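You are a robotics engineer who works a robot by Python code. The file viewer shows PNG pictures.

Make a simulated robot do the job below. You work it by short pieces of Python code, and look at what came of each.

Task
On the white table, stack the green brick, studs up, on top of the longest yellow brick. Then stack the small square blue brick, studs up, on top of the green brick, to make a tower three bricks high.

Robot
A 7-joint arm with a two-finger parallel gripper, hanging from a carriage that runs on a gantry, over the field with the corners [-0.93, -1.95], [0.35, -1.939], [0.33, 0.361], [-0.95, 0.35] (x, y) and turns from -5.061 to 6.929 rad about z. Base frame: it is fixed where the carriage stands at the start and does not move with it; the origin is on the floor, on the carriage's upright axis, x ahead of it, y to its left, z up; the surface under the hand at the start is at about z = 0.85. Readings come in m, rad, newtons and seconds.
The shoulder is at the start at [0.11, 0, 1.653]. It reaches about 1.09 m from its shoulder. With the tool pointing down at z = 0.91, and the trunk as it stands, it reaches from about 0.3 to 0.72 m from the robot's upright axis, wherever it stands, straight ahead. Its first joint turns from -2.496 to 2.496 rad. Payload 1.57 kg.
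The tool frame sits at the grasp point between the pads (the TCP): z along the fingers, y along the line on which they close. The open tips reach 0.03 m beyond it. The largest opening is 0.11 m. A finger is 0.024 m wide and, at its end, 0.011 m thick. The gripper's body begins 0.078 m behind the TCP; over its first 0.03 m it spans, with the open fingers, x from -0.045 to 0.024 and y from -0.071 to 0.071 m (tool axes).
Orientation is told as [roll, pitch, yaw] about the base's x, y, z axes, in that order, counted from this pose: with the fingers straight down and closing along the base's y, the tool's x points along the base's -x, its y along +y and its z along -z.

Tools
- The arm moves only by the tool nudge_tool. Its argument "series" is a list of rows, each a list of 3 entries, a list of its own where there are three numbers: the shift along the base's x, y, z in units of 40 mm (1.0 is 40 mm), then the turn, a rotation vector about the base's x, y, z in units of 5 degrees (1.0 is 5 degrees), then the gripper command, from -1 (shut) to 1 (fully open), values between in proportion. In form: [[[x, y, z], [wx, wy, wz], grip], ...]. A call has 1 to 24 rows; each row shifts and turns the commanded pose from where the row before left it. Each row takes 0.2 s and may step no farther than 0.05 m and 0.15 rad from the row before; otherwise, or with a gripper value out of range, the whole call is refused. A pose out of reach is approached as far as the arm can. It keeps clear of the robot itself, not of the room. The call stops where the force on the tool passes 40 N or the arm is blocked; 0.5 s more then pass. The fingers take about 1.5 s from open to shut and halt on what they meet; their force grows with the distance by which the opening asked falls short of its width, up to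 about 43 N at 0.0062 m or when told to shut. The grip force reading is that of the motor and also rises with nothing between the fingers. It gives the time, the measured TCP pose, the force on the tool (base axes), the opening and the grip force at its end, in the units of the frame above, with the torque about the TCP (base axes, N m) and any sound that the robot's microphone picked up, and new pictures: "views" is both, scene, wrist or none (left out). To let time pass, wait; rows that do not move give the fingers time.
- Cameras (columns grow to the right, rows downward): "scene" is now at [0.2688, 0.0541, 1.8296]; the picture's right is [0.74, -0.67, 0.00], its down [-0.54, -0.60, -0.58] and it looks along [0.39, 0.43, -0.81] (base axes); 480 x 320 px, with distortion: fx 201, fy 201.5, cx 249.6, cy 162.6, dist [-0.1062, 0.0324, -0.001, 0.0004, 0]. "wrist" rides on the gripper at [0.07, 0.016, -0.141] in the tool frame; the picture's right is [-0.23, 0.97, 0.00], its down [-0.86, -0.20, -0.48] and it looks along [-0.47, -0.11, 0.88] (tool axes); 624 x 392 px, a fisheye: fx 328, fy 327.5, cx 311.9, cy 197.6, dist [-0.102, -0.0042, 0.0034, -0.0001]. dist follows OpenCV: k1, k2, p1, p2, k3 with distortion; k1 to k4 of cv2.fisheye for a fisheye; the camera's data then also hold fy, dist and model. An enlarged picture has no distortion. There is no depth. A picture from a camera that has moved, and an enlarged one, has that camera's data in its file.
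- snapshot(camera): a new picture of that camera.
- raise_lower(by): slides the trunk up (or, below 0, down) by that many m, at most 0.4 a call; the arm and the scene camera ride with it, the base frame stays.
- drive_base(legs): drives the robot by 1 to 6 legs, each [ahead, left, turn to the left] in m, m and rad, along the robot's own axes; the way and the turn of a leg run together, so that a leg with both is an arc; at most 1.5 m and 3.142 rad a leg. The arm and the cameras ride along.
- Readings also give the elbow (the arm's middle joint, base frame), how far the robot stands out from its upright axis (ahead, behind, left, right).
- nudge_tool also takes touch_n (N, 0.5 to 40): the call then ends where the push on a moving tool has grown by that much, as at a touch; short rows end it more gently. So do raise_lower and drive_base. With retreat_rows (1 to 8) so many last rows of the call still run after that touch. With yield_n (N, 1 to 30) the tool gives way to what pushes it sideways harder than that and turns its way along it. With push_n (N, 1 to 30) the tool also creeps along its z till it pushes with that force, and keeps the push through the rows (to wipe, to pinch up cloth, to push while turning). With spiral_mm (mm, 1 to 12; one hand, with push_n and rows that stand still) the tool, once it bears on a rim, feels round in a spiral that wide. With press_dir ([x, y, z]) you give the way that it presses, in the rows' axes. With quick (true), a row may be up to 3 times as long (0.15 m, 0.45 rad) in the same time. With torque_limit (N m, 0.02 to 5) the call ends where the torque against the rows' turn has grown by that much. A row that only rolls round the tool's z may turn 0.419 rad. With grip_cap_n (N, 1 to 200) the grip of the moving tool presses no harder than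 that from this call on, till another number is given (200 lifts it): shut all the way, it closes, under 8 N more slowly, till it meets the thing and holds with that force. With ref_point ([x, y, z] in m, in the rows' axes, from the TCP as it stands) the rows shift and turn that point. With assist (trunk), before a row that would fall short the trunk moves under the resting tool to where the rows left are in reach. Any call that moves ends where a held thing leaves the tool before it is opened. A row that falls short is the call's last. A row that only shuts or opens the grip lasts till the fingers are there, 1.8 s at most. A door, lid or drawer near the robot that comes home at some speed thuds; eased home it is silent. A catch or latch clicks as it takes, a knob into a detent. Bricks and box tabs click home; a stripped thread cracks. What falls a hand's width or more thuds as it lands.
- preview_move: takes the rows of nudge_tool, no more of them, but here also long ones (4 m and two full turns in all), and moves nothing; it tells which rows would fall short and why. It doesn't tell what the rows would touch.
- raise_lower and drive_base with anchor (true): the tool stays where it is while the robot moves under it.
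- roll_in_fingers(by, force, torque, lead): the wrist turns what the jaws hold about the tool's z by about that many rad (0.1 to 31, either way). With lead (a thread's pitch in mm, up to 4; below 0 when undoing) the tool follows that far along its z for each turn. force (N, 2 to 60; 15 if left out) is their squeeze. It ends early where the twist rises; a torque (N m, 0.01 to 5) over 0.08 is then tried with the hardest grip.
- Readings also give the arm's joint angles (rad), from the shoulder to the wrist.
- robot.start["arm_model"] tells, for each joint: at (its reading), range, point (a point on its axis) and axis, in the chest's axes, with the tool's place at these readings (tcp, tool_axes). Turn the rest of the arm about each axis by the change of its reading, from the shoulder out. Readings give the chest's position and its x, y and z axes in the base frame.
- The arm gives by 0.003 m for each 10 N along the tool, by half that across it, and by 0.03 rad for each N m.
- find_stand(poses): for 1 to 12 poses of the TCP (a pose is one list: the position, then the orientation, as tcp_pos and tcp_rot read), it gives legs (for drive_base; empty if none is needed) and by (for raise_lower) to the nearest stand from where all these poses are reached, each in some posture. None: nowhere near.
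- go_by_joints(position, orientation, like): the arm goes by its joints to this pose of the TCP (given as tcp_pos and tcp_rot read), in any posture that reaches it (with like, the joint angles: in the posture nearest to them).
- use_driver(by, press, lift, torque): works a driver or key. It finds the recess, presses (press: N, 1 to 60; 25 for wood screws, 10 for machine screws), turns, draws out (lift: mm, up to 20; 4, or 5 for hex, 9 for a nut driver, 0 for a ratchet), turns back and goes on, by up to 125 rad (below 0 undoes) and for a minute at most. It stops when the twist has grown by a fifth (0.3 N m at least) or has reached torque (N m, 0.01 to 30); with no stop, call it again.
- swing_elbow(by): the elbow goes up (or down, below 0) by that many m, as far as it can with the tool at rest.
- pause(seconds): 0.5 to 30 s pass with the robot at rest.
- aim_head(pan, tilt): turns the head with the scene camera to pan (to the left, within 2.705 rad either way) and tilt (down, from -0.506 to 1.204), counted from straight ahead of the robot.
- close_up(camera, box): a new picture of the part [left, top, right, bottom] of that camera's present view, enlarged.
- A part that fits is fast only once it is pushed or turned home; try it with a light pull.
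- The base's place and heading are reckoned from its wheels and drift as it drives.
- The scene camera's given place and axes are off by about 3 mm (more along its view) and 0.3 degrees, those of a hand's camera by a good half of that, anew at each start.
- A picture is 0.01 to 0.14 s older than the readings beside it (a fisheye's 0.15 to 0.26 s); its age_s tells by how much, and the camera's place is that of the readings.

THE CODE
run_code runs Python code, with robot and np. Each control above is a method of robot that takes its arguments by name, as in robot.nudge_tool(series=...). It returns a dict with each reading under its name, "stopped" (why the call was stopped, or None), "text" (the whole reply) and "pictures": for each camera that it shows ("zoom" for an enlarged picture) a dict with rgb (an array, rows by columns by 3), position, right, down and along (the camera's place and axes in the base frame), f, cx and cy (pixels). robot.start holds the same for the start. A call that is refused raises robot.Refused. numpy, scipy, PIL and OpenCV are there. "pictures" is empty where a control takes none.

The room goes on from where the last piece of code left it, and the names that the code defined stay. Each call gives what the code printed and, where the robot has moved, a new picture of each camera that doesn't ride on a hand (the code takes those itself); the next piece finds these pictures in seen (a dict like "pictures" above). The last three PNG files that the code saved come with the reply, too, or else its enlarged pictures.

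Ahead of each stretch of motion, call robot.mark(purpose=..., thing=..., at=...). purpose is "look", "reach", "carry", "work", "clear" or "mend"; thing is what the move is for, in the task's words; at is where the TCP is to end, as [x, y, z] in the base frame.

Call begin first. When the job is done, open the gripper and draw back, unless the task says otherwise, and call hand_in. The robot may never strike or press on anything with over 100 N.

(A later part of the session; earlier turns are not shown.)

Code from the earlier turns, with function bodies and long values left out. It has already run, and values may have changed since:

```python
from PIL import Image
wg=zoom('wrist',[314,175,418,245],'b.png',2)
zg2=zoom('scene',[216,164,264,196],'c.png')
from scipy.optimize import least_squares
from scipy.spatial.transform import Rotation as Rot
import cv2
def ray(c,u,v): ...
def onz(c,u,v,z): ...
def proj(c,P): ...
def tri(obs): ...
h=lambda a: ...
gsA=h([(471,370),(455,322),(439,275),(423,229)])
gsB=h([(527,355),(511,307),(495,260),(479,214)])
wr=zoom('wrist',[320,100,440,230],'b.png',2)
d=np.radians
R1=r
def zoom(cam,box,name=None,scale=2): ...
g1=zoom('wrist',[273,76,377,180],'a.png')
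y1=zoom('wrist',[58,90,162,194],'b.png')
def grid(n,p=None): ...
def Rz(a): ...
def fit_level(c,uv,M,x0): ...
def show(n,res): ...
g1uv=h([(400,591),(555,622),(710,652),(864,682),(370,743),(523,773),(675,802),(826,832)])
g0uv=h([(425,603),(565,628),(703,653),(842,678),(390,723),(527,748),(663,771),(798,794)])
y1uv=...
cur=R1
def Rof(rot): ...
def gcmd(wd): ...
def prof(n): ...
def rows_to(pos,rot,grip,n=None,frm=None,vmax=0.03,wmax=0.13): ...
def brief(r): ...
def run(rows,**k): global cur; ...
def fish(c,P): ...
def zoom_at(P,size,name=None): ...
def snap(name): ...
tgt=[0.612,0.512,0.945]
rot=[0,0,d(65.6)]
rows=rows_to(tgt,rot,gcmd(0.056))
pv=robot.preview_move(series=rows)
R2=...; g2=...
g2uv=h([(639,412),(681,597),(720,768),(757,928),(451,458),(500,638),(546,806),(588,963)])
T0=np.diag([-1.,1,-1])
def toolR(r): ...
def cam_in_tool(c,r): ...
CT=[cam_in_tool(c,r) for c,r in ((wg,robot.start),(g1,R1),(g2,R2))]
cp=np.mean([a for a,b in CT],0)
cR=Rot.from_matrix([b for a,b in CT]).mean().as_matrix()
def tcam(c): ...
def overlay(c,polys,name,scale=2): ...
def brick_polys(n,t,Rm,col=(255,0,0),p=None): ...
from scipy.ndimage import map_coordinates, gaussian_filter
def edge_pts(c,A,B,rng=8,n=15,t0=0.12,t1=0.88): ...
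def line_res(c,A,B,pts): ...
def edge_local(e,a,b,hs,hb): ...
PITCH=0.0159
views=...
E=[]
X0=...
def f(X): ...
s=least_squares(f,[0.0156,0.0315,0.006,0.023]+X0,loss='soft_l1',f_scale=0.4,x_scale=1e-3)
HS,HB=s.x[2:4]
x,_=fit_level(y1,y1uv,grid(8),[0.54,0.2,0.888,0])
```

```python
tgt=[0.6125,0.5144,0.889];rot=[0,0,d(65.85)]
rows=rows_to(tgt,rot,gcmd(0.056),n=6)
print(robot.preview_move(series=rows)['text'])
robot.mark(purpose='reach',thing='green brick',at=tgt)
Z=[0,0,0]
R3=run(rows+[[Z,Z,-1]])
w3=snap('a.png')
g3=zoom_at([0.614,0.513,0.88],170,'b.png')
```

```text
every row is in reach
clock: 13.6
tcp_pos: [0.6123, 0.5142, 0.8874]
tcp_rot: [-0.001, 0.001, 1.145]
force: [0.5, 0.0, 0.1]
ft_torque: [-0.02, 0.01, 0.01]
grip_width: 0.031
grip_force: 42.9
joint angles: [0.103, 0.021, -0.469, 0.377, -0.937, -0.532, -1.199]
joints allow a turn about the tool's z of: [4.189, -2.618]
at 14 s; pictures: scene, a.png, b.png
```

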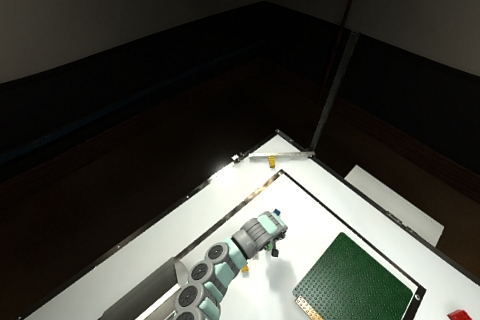

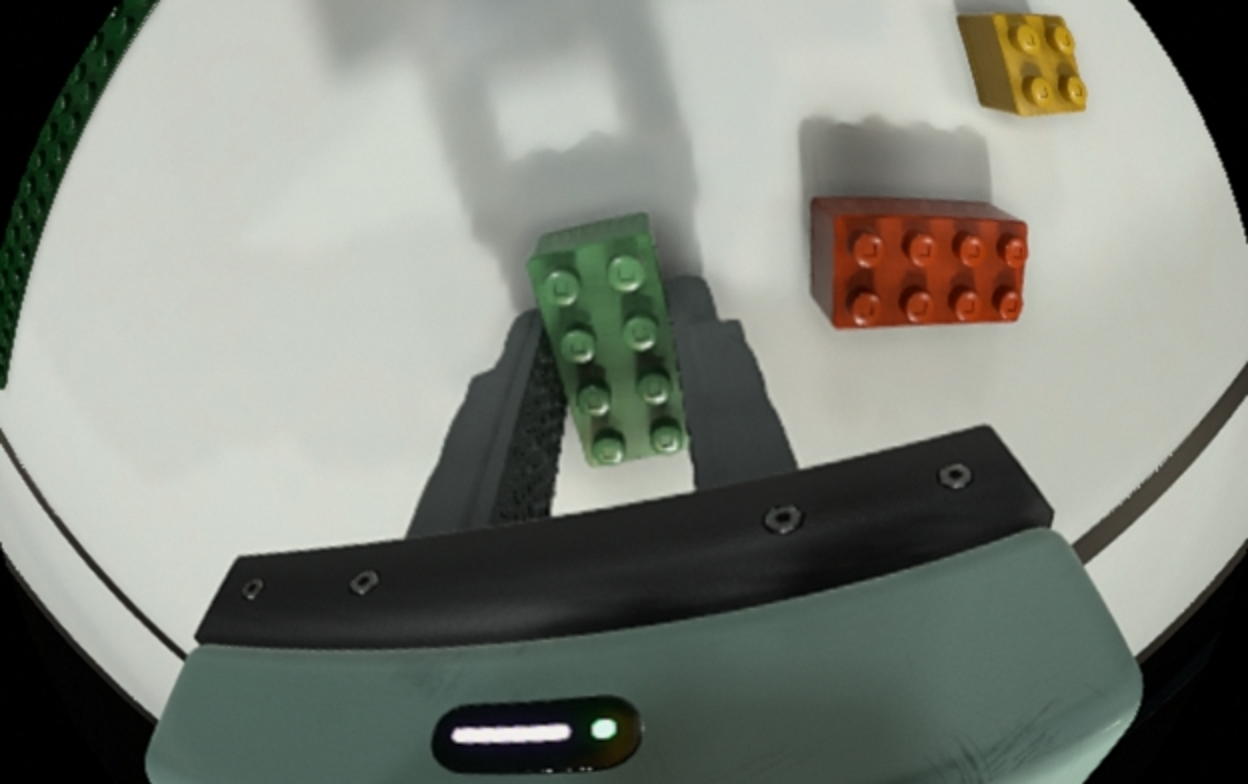

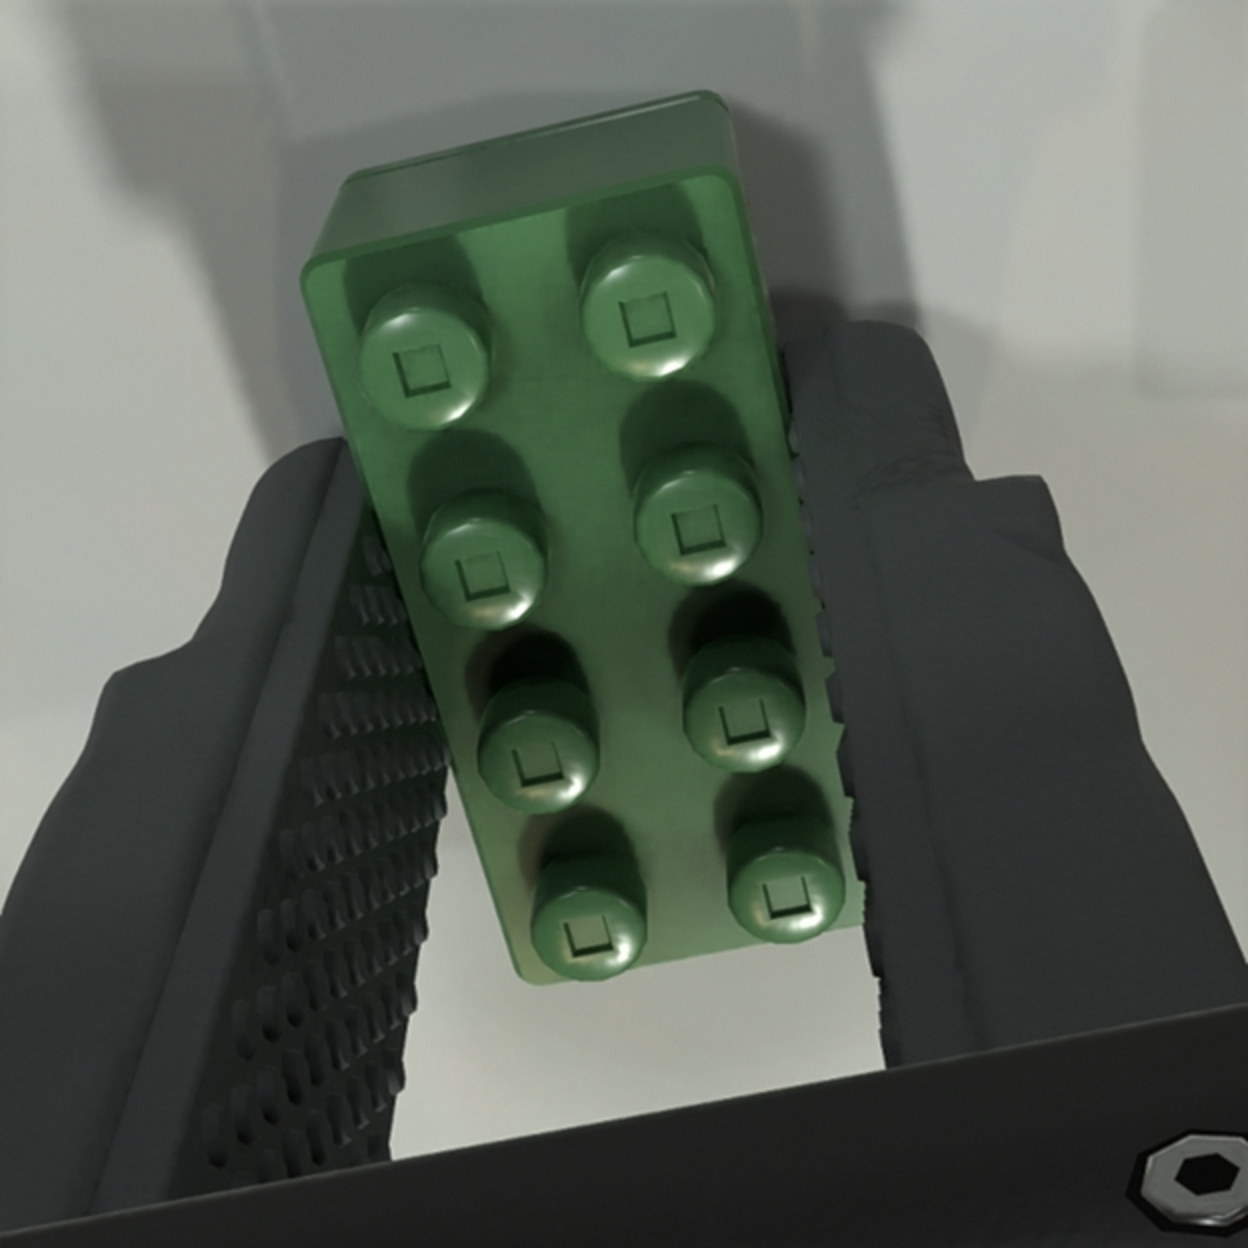

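```python
CT.append(cam_in_tool(g3,R3))
def upd():
    global cp,cR
    cp=np.mean([a for a,b in CT],0); cR=Rot.from_matrix([b for a,b in CT]).mean().as_matrix()
upd()
def hcam(c):
    o=dict(c);o.update(position=T0@cp,right=T0@cR[:,0],down=T0@cR[:,1],along=T0@cR[:,2]);return o
def fit6(c,uv,M,x0):
    f=lambda x:(proj(c,M@(Rot.from_rotvec([x[4],x[5],0]).as_matrix()@Rz(x[3])).T+x[:3])-uv).ravel()
    s=least_squares(f,list(x0)+[0,0],x_scale=[1e-3]*3+[1e-2]*3)
    print('  6dof',(s.x[:3]*1000).round(2),np.degrees(s.x[3:]).round(2),'rms %.2f'%np.sqrt(np.mean(s.fun**2)))
    return s.x
g3uv=h([(647,319),(698,529),(745,720),(787,896),(422,370),(483,576),(538,763),(587,935)])
res=fit_level(hcam(g3),g3uv,grid(4),[0,0,0,-1.57]);show('g in hand',res);GH=res[0]
fit6(hcam(g3),g3uv,grid(4),GH)
show('g world',fit_level(g3,g3uv,grid(4),[0.6,0.5,0.888,-0.4]))
def arc_rows(pos,rot,grip,zc0,zc1,n,wturn=(0.15,0.9),grip0=None,gswitch=0):
    P0=np.array(cur['tcp_pos']);P3=np.array(pos,float)
    P1=np.r_[P0[:2],zc0];P2=np.r_[P3[:2],zc1]
    t=np.linspace(0,1,600)[:,None]
    from math import comb
    C=[P0,P1,P1,P2,P2,P3]
    B=sum(comb(5,i)*t**i*(1-t)**(5-i)*C[i] for i in range(6))
    s=np.r_[0,np.cumsum(np.linalg.norm(np.diff(B,axis=0),axis=1))];s/=s[-1]
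    v=np.minimum(1,np.minimum(np.arange(1,n+1),np.arange(n,0,-1))/4.0);k=np.r_[0,np.cumsum(v)/v.sum()]
    Q=np.stack([np.interp(k,s,B[:,i]) for i in range(3)],1)
    a=np.clip((k-wturn[0])/(wturn[1]-wturn[0]),0,1);a=a*a*(3-2*a)
    dw=(Rof(rot)*Rof(cur['tcp_rot']).inv()).as_rotvec()
    rows=[[((Q[i+1]-Q[i])/0.04).tolist(),(dw*(a[i+1]-a[i])/np.radians(5)).tolist(),grip if (grip0 is None or i>=gswitch) else grip0] for i in range(n)]
    return rows,Q
tgt=[0.5425,0.208,0.930];rot=[0,0,d(90.9)]
rows,Q=arc_rows(tgt,rot,-1,0.965,0.965,14);print(Q.round(3))
pv=robot.preview_move(series=rows);print(pv['text'])
if pv['text'].startswith('every'):
    robot.mark(purpose='carry',thing='green brick',at=tgt)
    R4=run(rows)
    w4=snap('a.png')
    y4=zoom_at([0.5425,0.175,0.885],200,'b.png')
```

```text
g in hand [ 0.0006 -0.0024 -0.0064] yaw -89.86 rms 0.23
  6dof [ 0.56 -2.41 -6.42] [-8.986e+01 -5.000e-02  2.000e-02] rms 0.23
g world [0.6152 0.5128 0.8809] yaw -24.22 rms 0.23
[[0.612 0.514 0.887]
 [0.612 0.514 0.896]
 [0.612 0.513 0.913]
 [0.61  0.502 0.935]
 [0.603 0.473 0.95 ]
 [0.595 0.44  0.956]
 [0.588 0.407 0.959]
 [0.58  0.374 0.961]
 [0.573 0.341 0.962]
 [0.565 0.308 0.962]
 [0.558 0.275 0.96 ]
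 [0.55  0.243 0.957]
 [0.545 0.219 0.951]
 [0.543 0.208 0.938]
 [0.542 0.208 0.93 ]]
every row is in reach
clock: 16.8
tcp_pos: [0.5438, 0.2094, 0.9298]
tcp_rot: [-0.004, 0.0, 1.594]
force: [0.6, 0.6, 0.1]
ft_torque: [-0.04, 0.03, 0.02]
grip_width: 0.031
grip_force: 42.9
joint angles: [0.635, -0.024, -0.482, 0.518, -0.99, -0.595, -2.644]
joints allow a turn about the tool's z of: [5.76, -0.524]
at 17 s; pictures: scene, a.png, b.png
```

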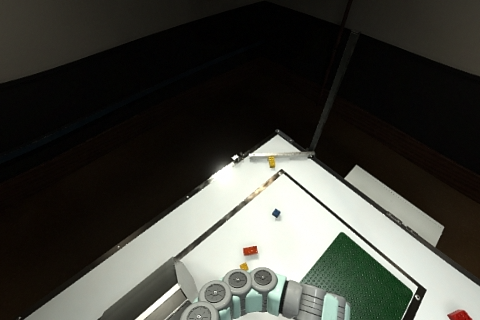

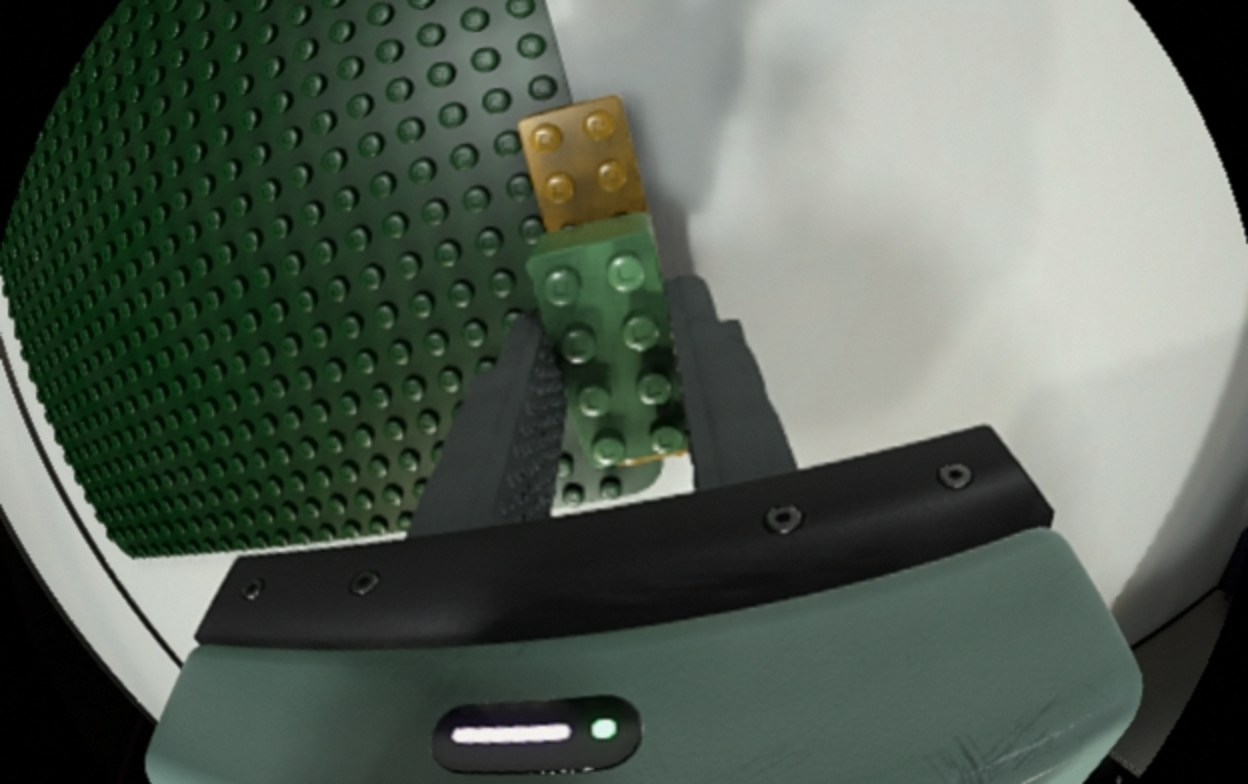

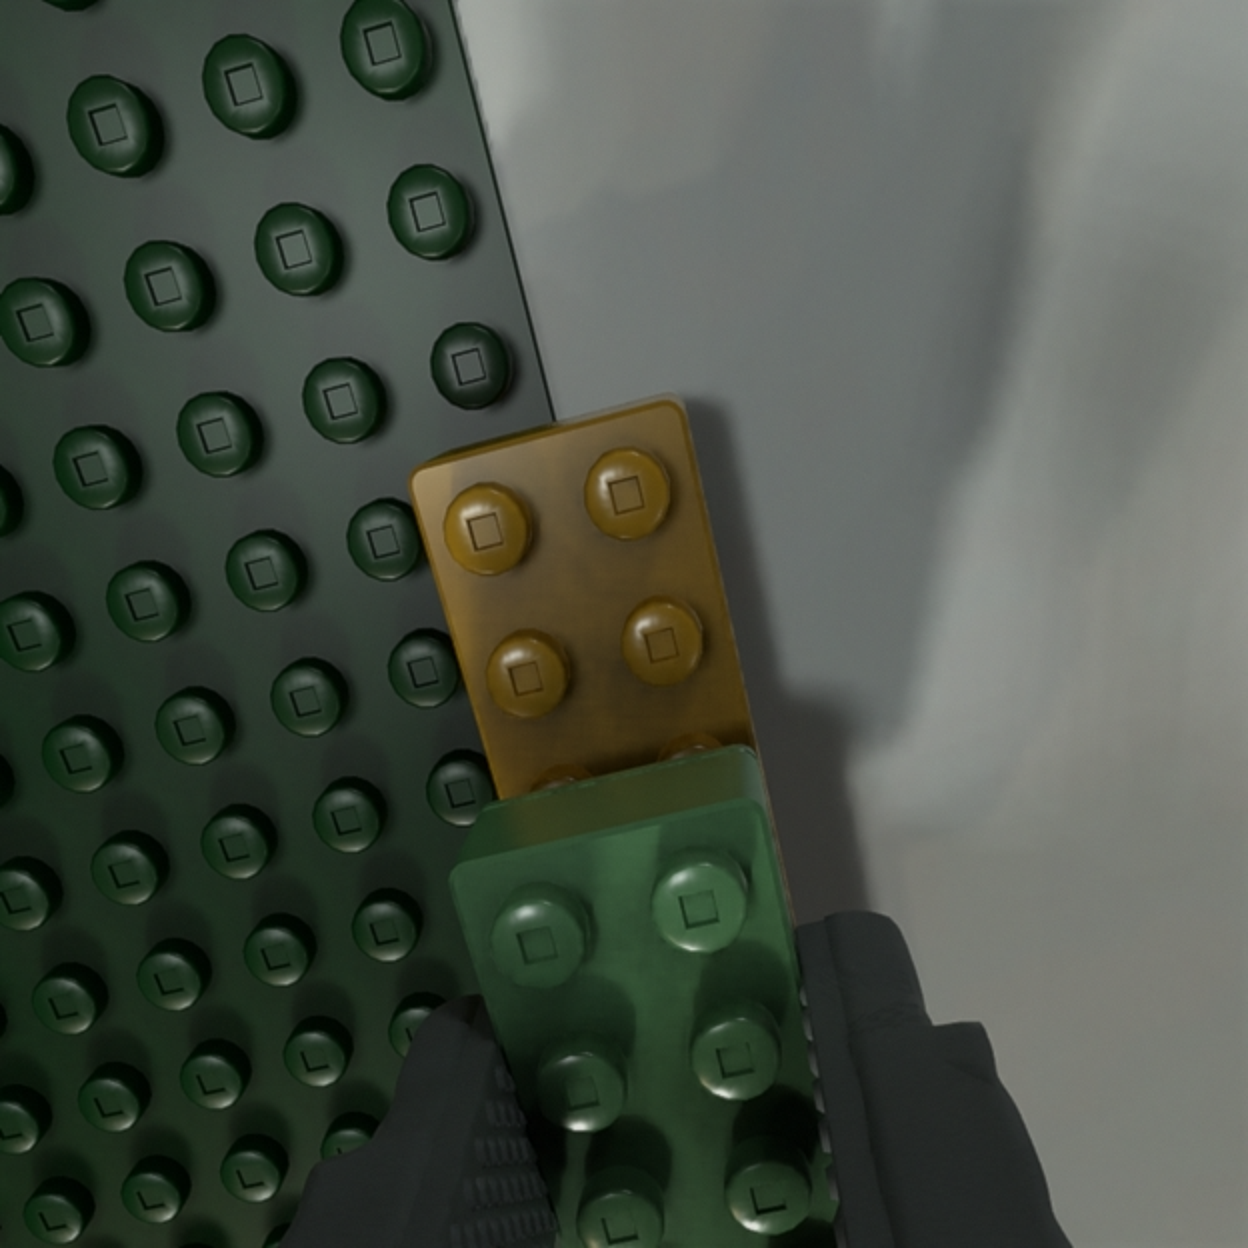

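```python
CT.append(cam_in_tool(y4,R4));upd()
def YM(ij,z=0): return np.array([[(i-0.5)*PITCH,(j-3.5)*PITCH,z] for i,j in ij])
yd={(0,0):(625,495),(0,1):(661,644),(1,0):(485,532),(1,1):(526,679)}
bd={(1,-1):(469,367),(1,-2):(427,211),(1,-3):(382,43),(2,-1):(341,401),(2,-2):(294,249),(2,-3):(244,84),(2,0):(384,542),(2,1):(424,672),(2,2):(461,793),(3,-1):(215,435),(3,-2):(163,287),(3,-3):(108,125),(3,0):(261,573),(3,1):(305,701),(3,2):(346,820),(4,-1):(91,468),(4,-2):(35,323),(4,0):(141,604),(4,1):(189,731),(4,2):(233,848)}
c=hcam(y4)
x0=[0,0,-0.05,-1.57]
show('yellow only',fit_level(c,h(list(yd.values())),YM(yd),x0))
show('plate only',fit_level(c,h(list(bd.values())),YM(bd,-HB),x0))
fit6(c,h(list(bd.values())),YM(bd,-HB),x0)
M=np.r_[YM(yd),YM(bd,-HB)];uv=h(list(yd.values())+list(bd.values()))
show('both',fit_level(c,uv,M,x0));XY=fit6(c,uv,M,x0)
print('world');fit6(y4,uv,M,[0.54,0.2,0.88,0])
show('green now',fit_level(c,h([(699,908),(735,1059),(768,1198),(537,945),(580,1092),(619,1228)]),grid(4)[[0,1,2,4,5,6]],[0,0,0,-1.57]))
XG=fit6(hcam(g3),g3uv,grid(4),GH)
```

```text
yellow only [-0.0014 -0.0021 -0.0492] yaw -89.49 rms 0.11
plate only [-0.0016 -0.0022 -0.0496] yaw -89.83 rms 0.26
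  6dof [ -1.63  -2.1  -49.78] [-8.983e+01 -2.400e-01  3.000e-02] rms 0.25
both [-0.0016 -0.0023 -0.0495] yaw -89.93 rms 0.42
  6dof [ -1.44  -2.4  -49.6 ] [-89.9    0.34   0.32] rms 0.29
world
  6dof [545.68 206.03 881.15] [ 1.25 -0.36  0.16] rms 0.29
green now [-0.0001 -0.0022 -0.006 ] yaw -90.08 rms 0.17
  6dof [ 0.07 -2.22 -6.18] [-8.991e+01 -4.000e-02  3.000e-02] rms 0.23
at 17 s; pictures: none, as the robot has not moved
```

```python
def rel_rows(dp,dw,grip,n):
    return [[(np.array(dp)*s/0.04).tolist(),(np.array(dw)*s/np.radians(5)).tolist(),grip] for s in prof(n)]
dp=Rof(cur['tcp_rot']).apply([-0.0015,0.0,0]);dp[2]=-0.012
robot.mark(purpose='carry',thing='green brick',at=list(np.array(cur['tcp_pos'])+dp))
R5=run(rel_rows(dp,Z,-1,3),touch_n=5)
y5=zoom_at([0.5425,0.175,0.885],200,'b.png')
```

```text
clock: 17.9
tcp_pos: [0.5418, 0.2064, 0.9179]
tcp_rot: [-0.002, 0.0, 1.594]
force: [-0.5, 0.1, -0.2]
ft_torque: [0.01, 0.0, 0.01]
grip_width: 0.031
grip_force: 43.0
joint angles: [0.677, -0.028, -0.473, 0.506, -0.96, -0.583, -2.635]
joints allow a turn about the tool's z of: [5.76, -0.698]
at 18 s; pictures: scene, b.png
```

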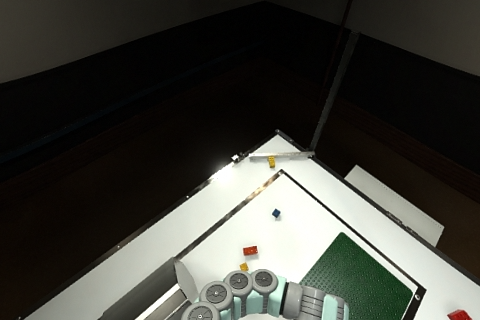

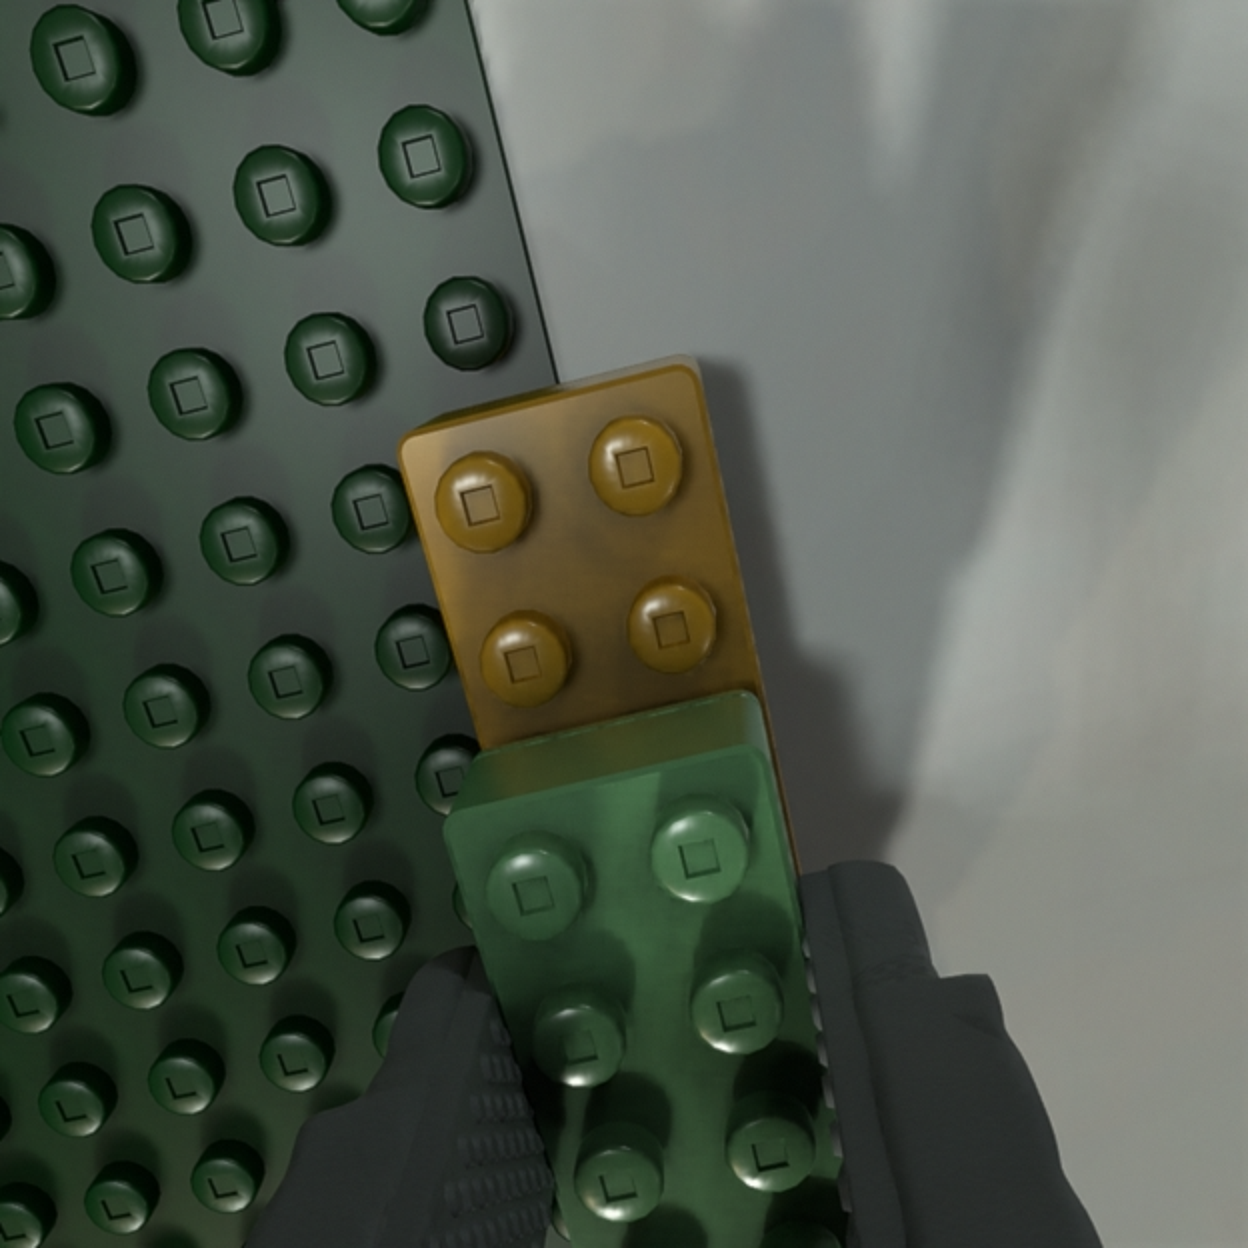

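```python
CT.append(cam_in_tool(y5,R5));upd()
yd={(0,0):(634,467),(0,1):(671,629),(1,0):(480,505),(1,1):(523,664)}
bd={(1,-1):(465,323),(1,-2):(421,156),(2,-1):(325,359),(2,-2):(276,195),(2,0):(371,511),(2,1):(414,651),(3,-1):(189,396),(3,-2):(133,234),(3,-3):(74,58),(3,0):(239,543),(3,1):(286,681),(3,2):(329,809),(4,-1):(54,430),(4,0):(109,576),(4,1):(160,710),(4,2):(207,837)}
c=hcam(y5)
show('yellow only',fit_level(c,h(list(yd.values())),YM(yd),x0))
show('plate only',fit_level(c,h(list(bd.values())),YM(bd,-HB),x0))
M=np.r_[YM(yd),YM(bd,-HB)];uv=h(list(yd.values())+list(bd.values()))
XY=fit6(c,uv,M,x0)
print('world');fit6(y5,uv,M,[0.54,0.2,0.88,0])
show('green now',fit_level(c,h([(699,858),(735,1014),(770,1156),(533,895),(577,1047),(617,1186)]),grid(4)[[0,1,2,4,5,6]],[0,0,0,-1.57]))
XG=fit6(hcam(g3),g3uv,grid(4),GH)
```

```text
yellow only [ 0.0005 -0.002  -0.0356] yaw -90.31 rms 0.06
plate only [ 0.0004 -0.0019 -0.0369] yaw -90.34 rms 0.23
  6dof [  0.53  -2.16 -36.45] [-90.4    0.6    0.17] rms 0.27
world
  6dof [545.17 206.08 881.07] [ 0.79 -0.16  0.42] rms 0.27
green now [-0.0003 -0.0025 -0.0058] yaw -90.20 rms 0.24
  6dof [-0.12 -2.44 -6.26] [-8.994e+01 -5.000e-02  2.000e-02] rms 0.23
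at 18 s; pictures: none, as the robot has not moved
```

```python
dp=Rof(cur['tcp_rot']).apply([0.0005,0.0003,0]);dp[2]=-0.001
robot.mark(purpose='work',thing='green brick',at=list(np.array(cur['tcp_pos'])+dp+[0,0,-0.0063]))
rows=rel_rows(dp,[0,0,d(-0.3)],-1,1)+[[[0,0,-0.0013/0.04],Z,-1]]*7
R6=run(rows,touch_n=8)
y6=zoom_at([0.5425,0.175,0.885],200,'b.png')
```

```text
clock: 18.6
tcp_pos: [0.5418, 0.2064, 0.9178]
tcp_rot: [-0.004, 0.0, 1.594]
force: [0.3, -0.2, -0.4]
ft_torque: [-0.01, -0.01, 0.0]
grip_width: 0.031
grip_force: 42.9
joint angles: [0.677, -0.028, -0.473, 0.506, -0.96, -0.583, -2.635]
joints allow a turn about the tool's z of: [5.76, -0.698]
stopped in row 1: the force on the tool changed by as much as was asked; the commanded pose now lies on the row's line, as far along as the tool got
at 19 s; pictures: scene, b.png
```

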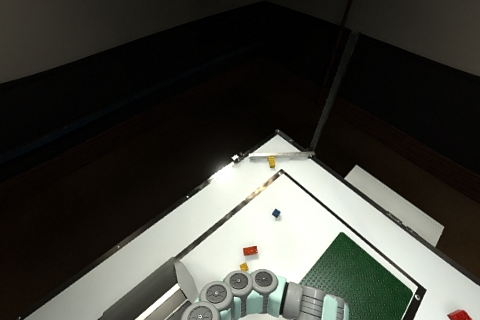

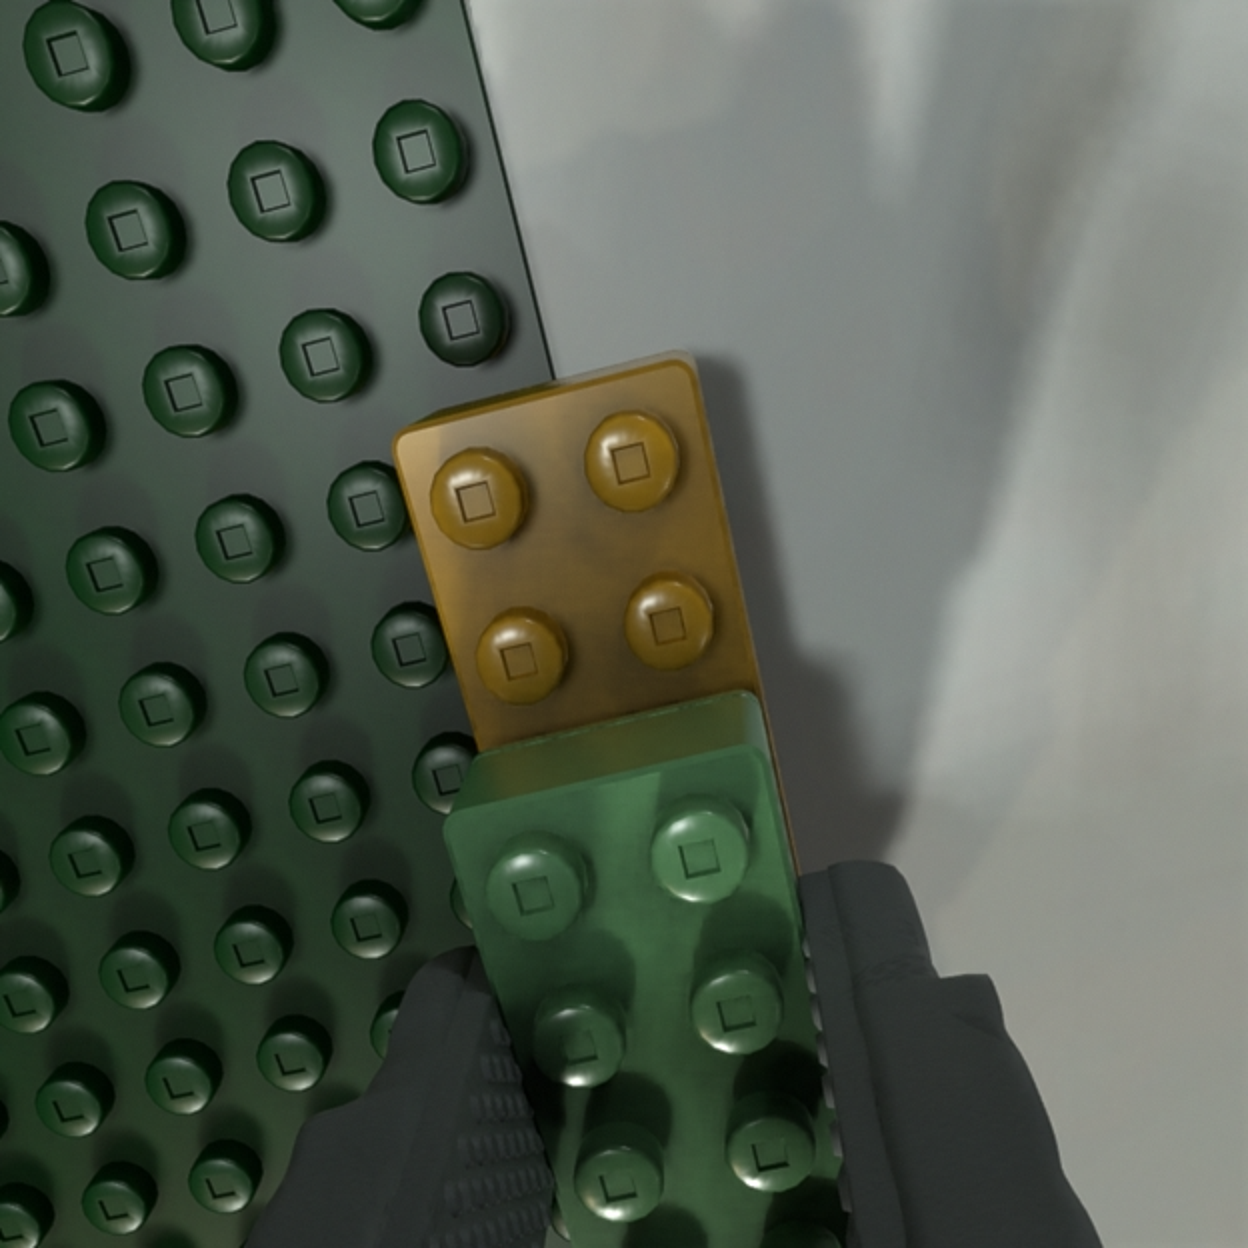

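```python
def track(c0,c1,uv,half=16,srch=14,guess=None):
    out=[]
    a=cv2.cvtColor(c0['rgb'],cv2.COLOR_RGB2GRAY).astype(np.float32);b=cv2.cvtColor(c1['rgb'],cv2.COLOR_RGB2GRAY).astype(np.float32)
    for k,q in enumerate(uv):
        g=q if guess is None else guess[k]
        t=cv2.getRectSubPix(a,(2*half+1,2*half+1),tuple(map(float,q)))
        s=cv2.getRectSubPix(b,(2*(half+srch)+1,)*2,tuple(map(float,g)))
        m=cv2.matchTemplate(s,t,cv2.TM_CCOEFF_NORMED);i,j=np.unravel_index(m.argmax(),m.shape)
        sub=lambda l,c,r:0.5*(l-r)/(l-2*c+r)
        di=sub(m[i-1,j],m[i,j],m[i+1,j]) if 0<i<m.shape[0]-1 else 0
        dj=sub(m[i,j-1],m[i,j],m[i,j+1]) if 0<j<m.shape[1]-1 else 0
        out.append(g+[j+dj-srch,i+di-srch])
    return np.array(out)
uv5=uv;M5=M
uv6=track(y5,y6,uv5)
c=hcam(y6)
show('yellow only',fit_level(c,uv6[:4],M5[:4],x0))
show('plate only',fit_level(c,uv6[4:],M5[4:],x0))
fit6(c,uv6,M5,x0)
print(y5['position'],y6['position'])
```

```text
yellow only [-0.0001 -0.0022 -0.0349] yaw -90.20 rms 0.09
plate only [-0.0001 -0.002  -0.0363] yaw -90.20 rms 0.21
  6dof [ 1.000e-02 -2.290e+00 -3.577e+01] [-90.26   0.69   0.15] rms 0.26
[0.5282 0.1346 1.058 ] [0.5281 0.1346 1.058 ]
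at 19 s; pictures: none, as the robot has not moved
```

```python
robot.mark(purpose='work',thing='green brick',at=[0.5418,0.2066,0.911])
R7=run([[Z,Z,-1]]*8,push_n=25)
y7=zoom_at([0.5425,0.175,0.885],200,'b.png')
```

```text
clock: 20.4
tcp_pos: [0.543, 0.204, 0.9134]
tcp_rot: [0.001, 0.002, 1.588]
force: [-3.0, 3.9, 25.4]
mean force: [-3.03, 2.38, 18.82]
ft_torque: [0.02, 0.1, 0.01]
grip_width: 0.031
grip_force: 43.3
joint angles: [0.691, -0.03, -0.468, 0.501, -0.949, -0.579, -2.627]
joints allow a turn about the tool's z of: [5.76, -1.571]
at 20 s; pictures: scene, b.png
```

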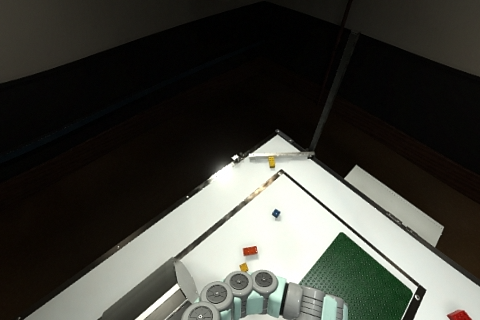

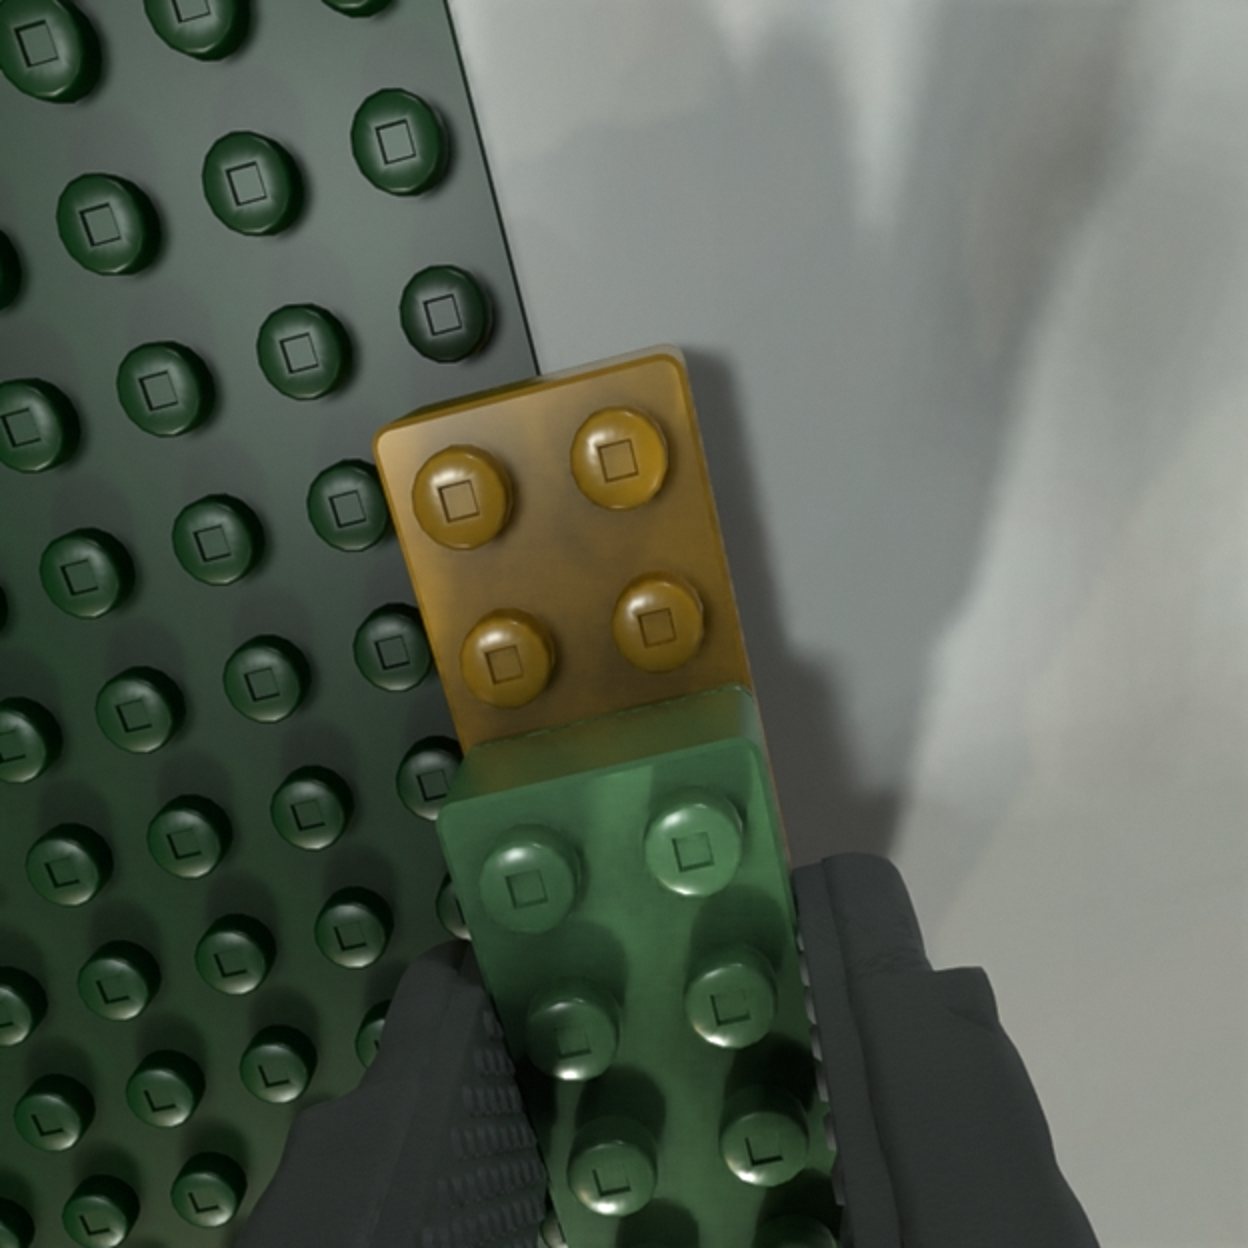

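```python
uv7=track(y6,y7,uv6,srch=18)
c=hcam(y7)
show('yellow only',fit_level(c,uv7[:4],M5[:4],x0))
show('plate only',fit_level(c,uv7[4:],M5[4:],x0))
fit6(c,uv7,M5,x0)
guv5=h([(699,858),(735,1014),(770,1156),(533,895),(577,1047),(617,1186)]);GM=grid(4)[[0,1,2,4,5,6]]
guv7=track(y5,y7,guv5)
show('green now',fit_level(c,guv7,GM,[0,0,0,-1.57]));fit6(c,guv7,GM,[0,0,0,-1.57])
print(R7['text'])
```

```text
yellow only [-0.     -0.0025 -0.0308] yaw -89.95 rms 0.09
plate only [-0.0001 -0.0022 -0.0314] yaw -89.89 rms 0.21
  6dof [-3.000e-02 -2.440e+00 -3.098e+01] [-89.94   0.53   0.09] rms 0.23
green now [-0.0003 -0.0025 -0.0057] yaw -90.21 rms 0.27
  6dof [-0.1  -2.51 -6.08] [-90.05   0.91  -0.88] rms 0.13
clock: 20.4
tcp_pos: [0.543, 0.204, 0.9134]
tcp_rot: [0.001, 0.002, 1.588]
force: [-3.0, 3.9, 25.4]
mean force: [-3.03, 2.38, 18.82]
ft_torque: [0.02, 0.1, 0.01]
grip_width: 0.031
grip_force: 43.3
joint angles: [0.691, -0.03, -0.468, 0.501, -0.949, -0.579, -2.627]
elbow: [0.4263, 0.3935, 1.2074]
joints allow a turn about the tool's z of: [5.76, -1.571]
trunk travel left (down, up): [-0.506, 0.089]
robot x, y, heading: [0.1241, 0.3523, 0.002]
stands out: [0.483, 0.14, 0.17, 0.24]
chest position: [0.1234, 0.3481, 1.569]
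chest axes: [[1.0, 0.0, 0.0006], [0.0, 1.0, 0.0], [-0.0006, 0.0, 1.0]]
head pan, tilt: [0.838, 0.948]
at 20 s; pictures: none, as the robot has not moved
```

```python
robot.mark(purpose='work',thing='green brick',at=[0.543,0.204,0.911])
R8=run([[[-0.00008/0.04,0.0001/0.04,-0.0008/0.04],Z,-1]]*5)
y8=zoom_at([0.5425,0.175,0.885],200,'b.png')
def meas(yy):
    c=hcam(yy);sh=np.array([yy['cx']-y7['cx'],yy['cy']-y7['cy']])
    u=track(y7,yy,uv7,srch=18,guess=uv7+sh)
    show('yellow only',fit_level(c,u[:4],M5[:4],x0))
    fit6(c,u,M5,x0)
    gu=track(y7,yy,guv7,guess=guv7+sh)
    show('green now',fit_level(c,gu,GM,[0,0,0,-1.57]));fit6(c,gu,GM,[0,0,0,-1.57])
meas(y8)
```

```text
clock: 21.5
tcp_pos: [0.543, 0.2039, 0.9133]
tcp_rot: [-0.001, 0.0, 1.586]
force: [-2.5, 4.7, 33.0]
ft_torque: [0.05, 0.11, 0.04]
grip_width: 0.031
grip_force: 42.9
joint angles: [0.691, -0.031, -0.468, 0.501, -0.946, -0.579, -2.628]
joints allow a turn about the tool's z of: [5.76, -1.571]
yellow only [-0.     -0.0025 -0.0308] yaw -89.94 rms 0.10
  6dof [-3.000e-02 -2.450e+00 -3.101e+01] [-89.93   0.6    0.12] rms 0.23
green now [-0.0003 -0.0025 -0.0056] yaw -90.21 rms 0.27
  6dof [-0.12 -2.51 -6.05] [-90.05   0.86  -0.84] rms 0.14
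at 22 s; pictures: scene, b.png
```

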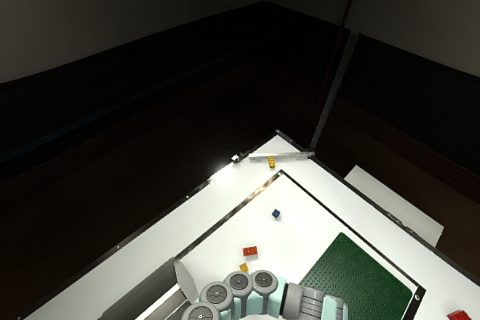

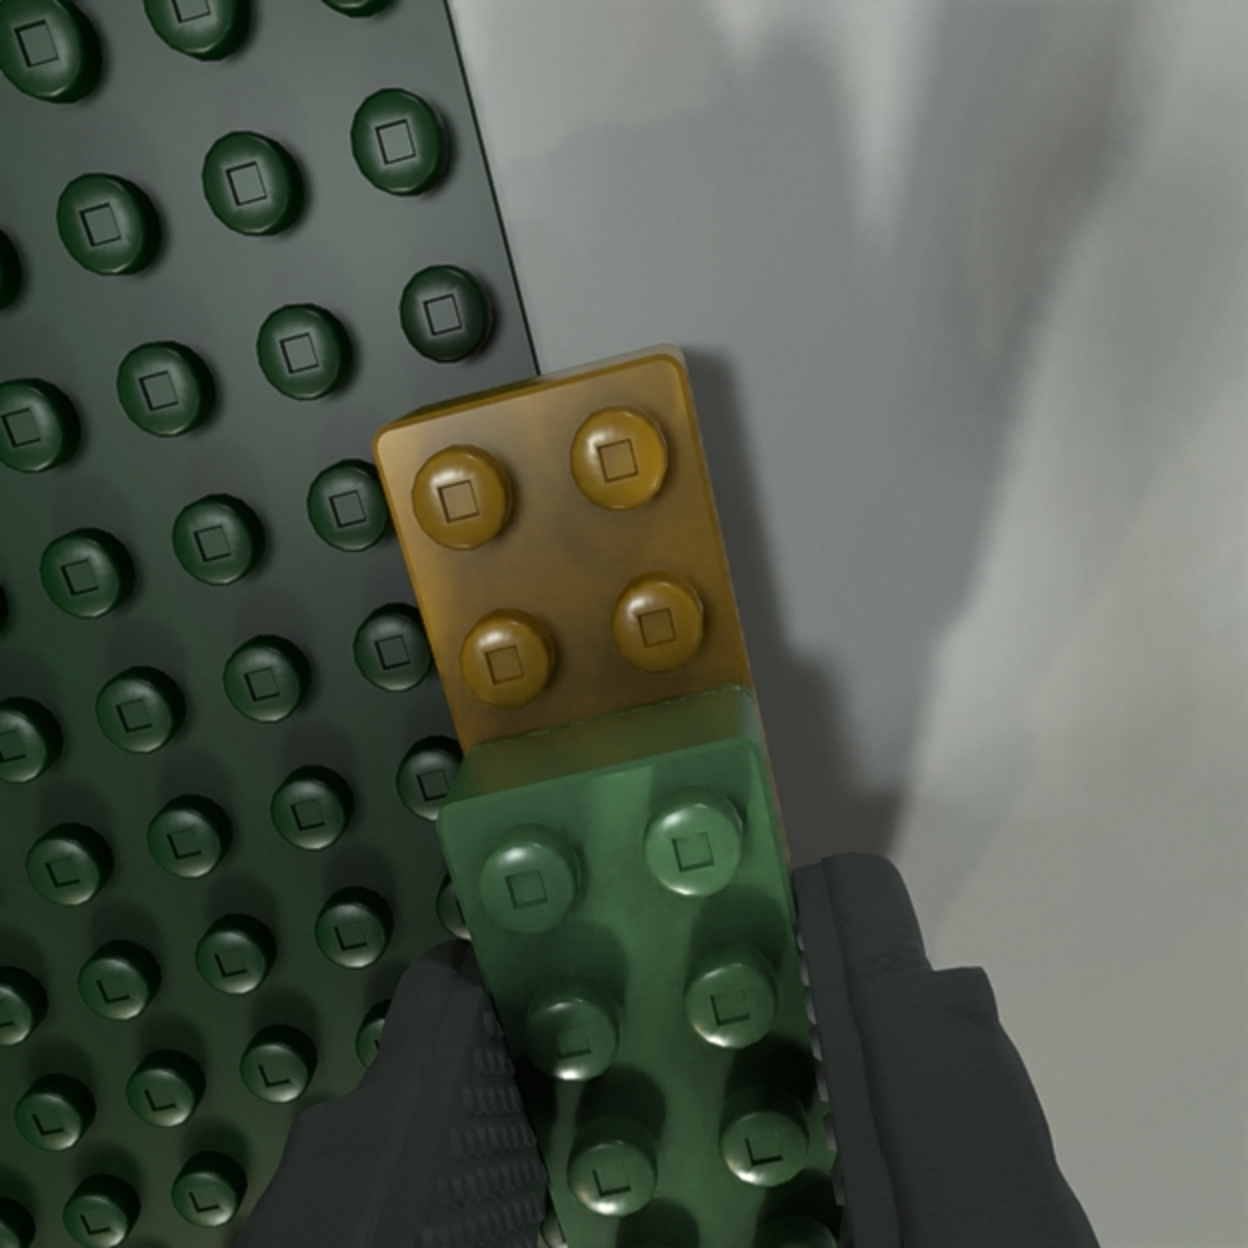

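```python
w8=snap('c.png')
ya=zoom('wrist',[240,40,344,144],'a.png')
ga=zoom('wrist',[250,122,364,236],'b.png')
for z in (ya,ga): print({k:v for k,v in z.items() if k!='rgb'})
```

```text
{'position': array([0.529 , 0.1351, 1.0531]), 'right': array([-9.774e-01,  2.111e-01, -2.000e-04]), 'down': array([0.185 , 0.8573, 0.4803]), 'along': array([ 0.1015,  0.4695, -0.877 ]), 'f': 1614.3, 'cx': 426.4, 'cy': 891.5, 'age_s': 0.219}
{'position': array([0.529 , 0.1351, 1.0531]), 'right': array([-9.774e-01,  2.111e-01, -2.000e-04]), 'down': array([0.185 , 0.8573, 0.4803]), 'along': array([ 0.1015,  0.4695, -0.877 ]), 'f': 1729.2, 'cx': 339.5, 'cy': 415.8, 'age_s': 0.219}
at 22 s; pictures: c.png, a.png, b.png
```

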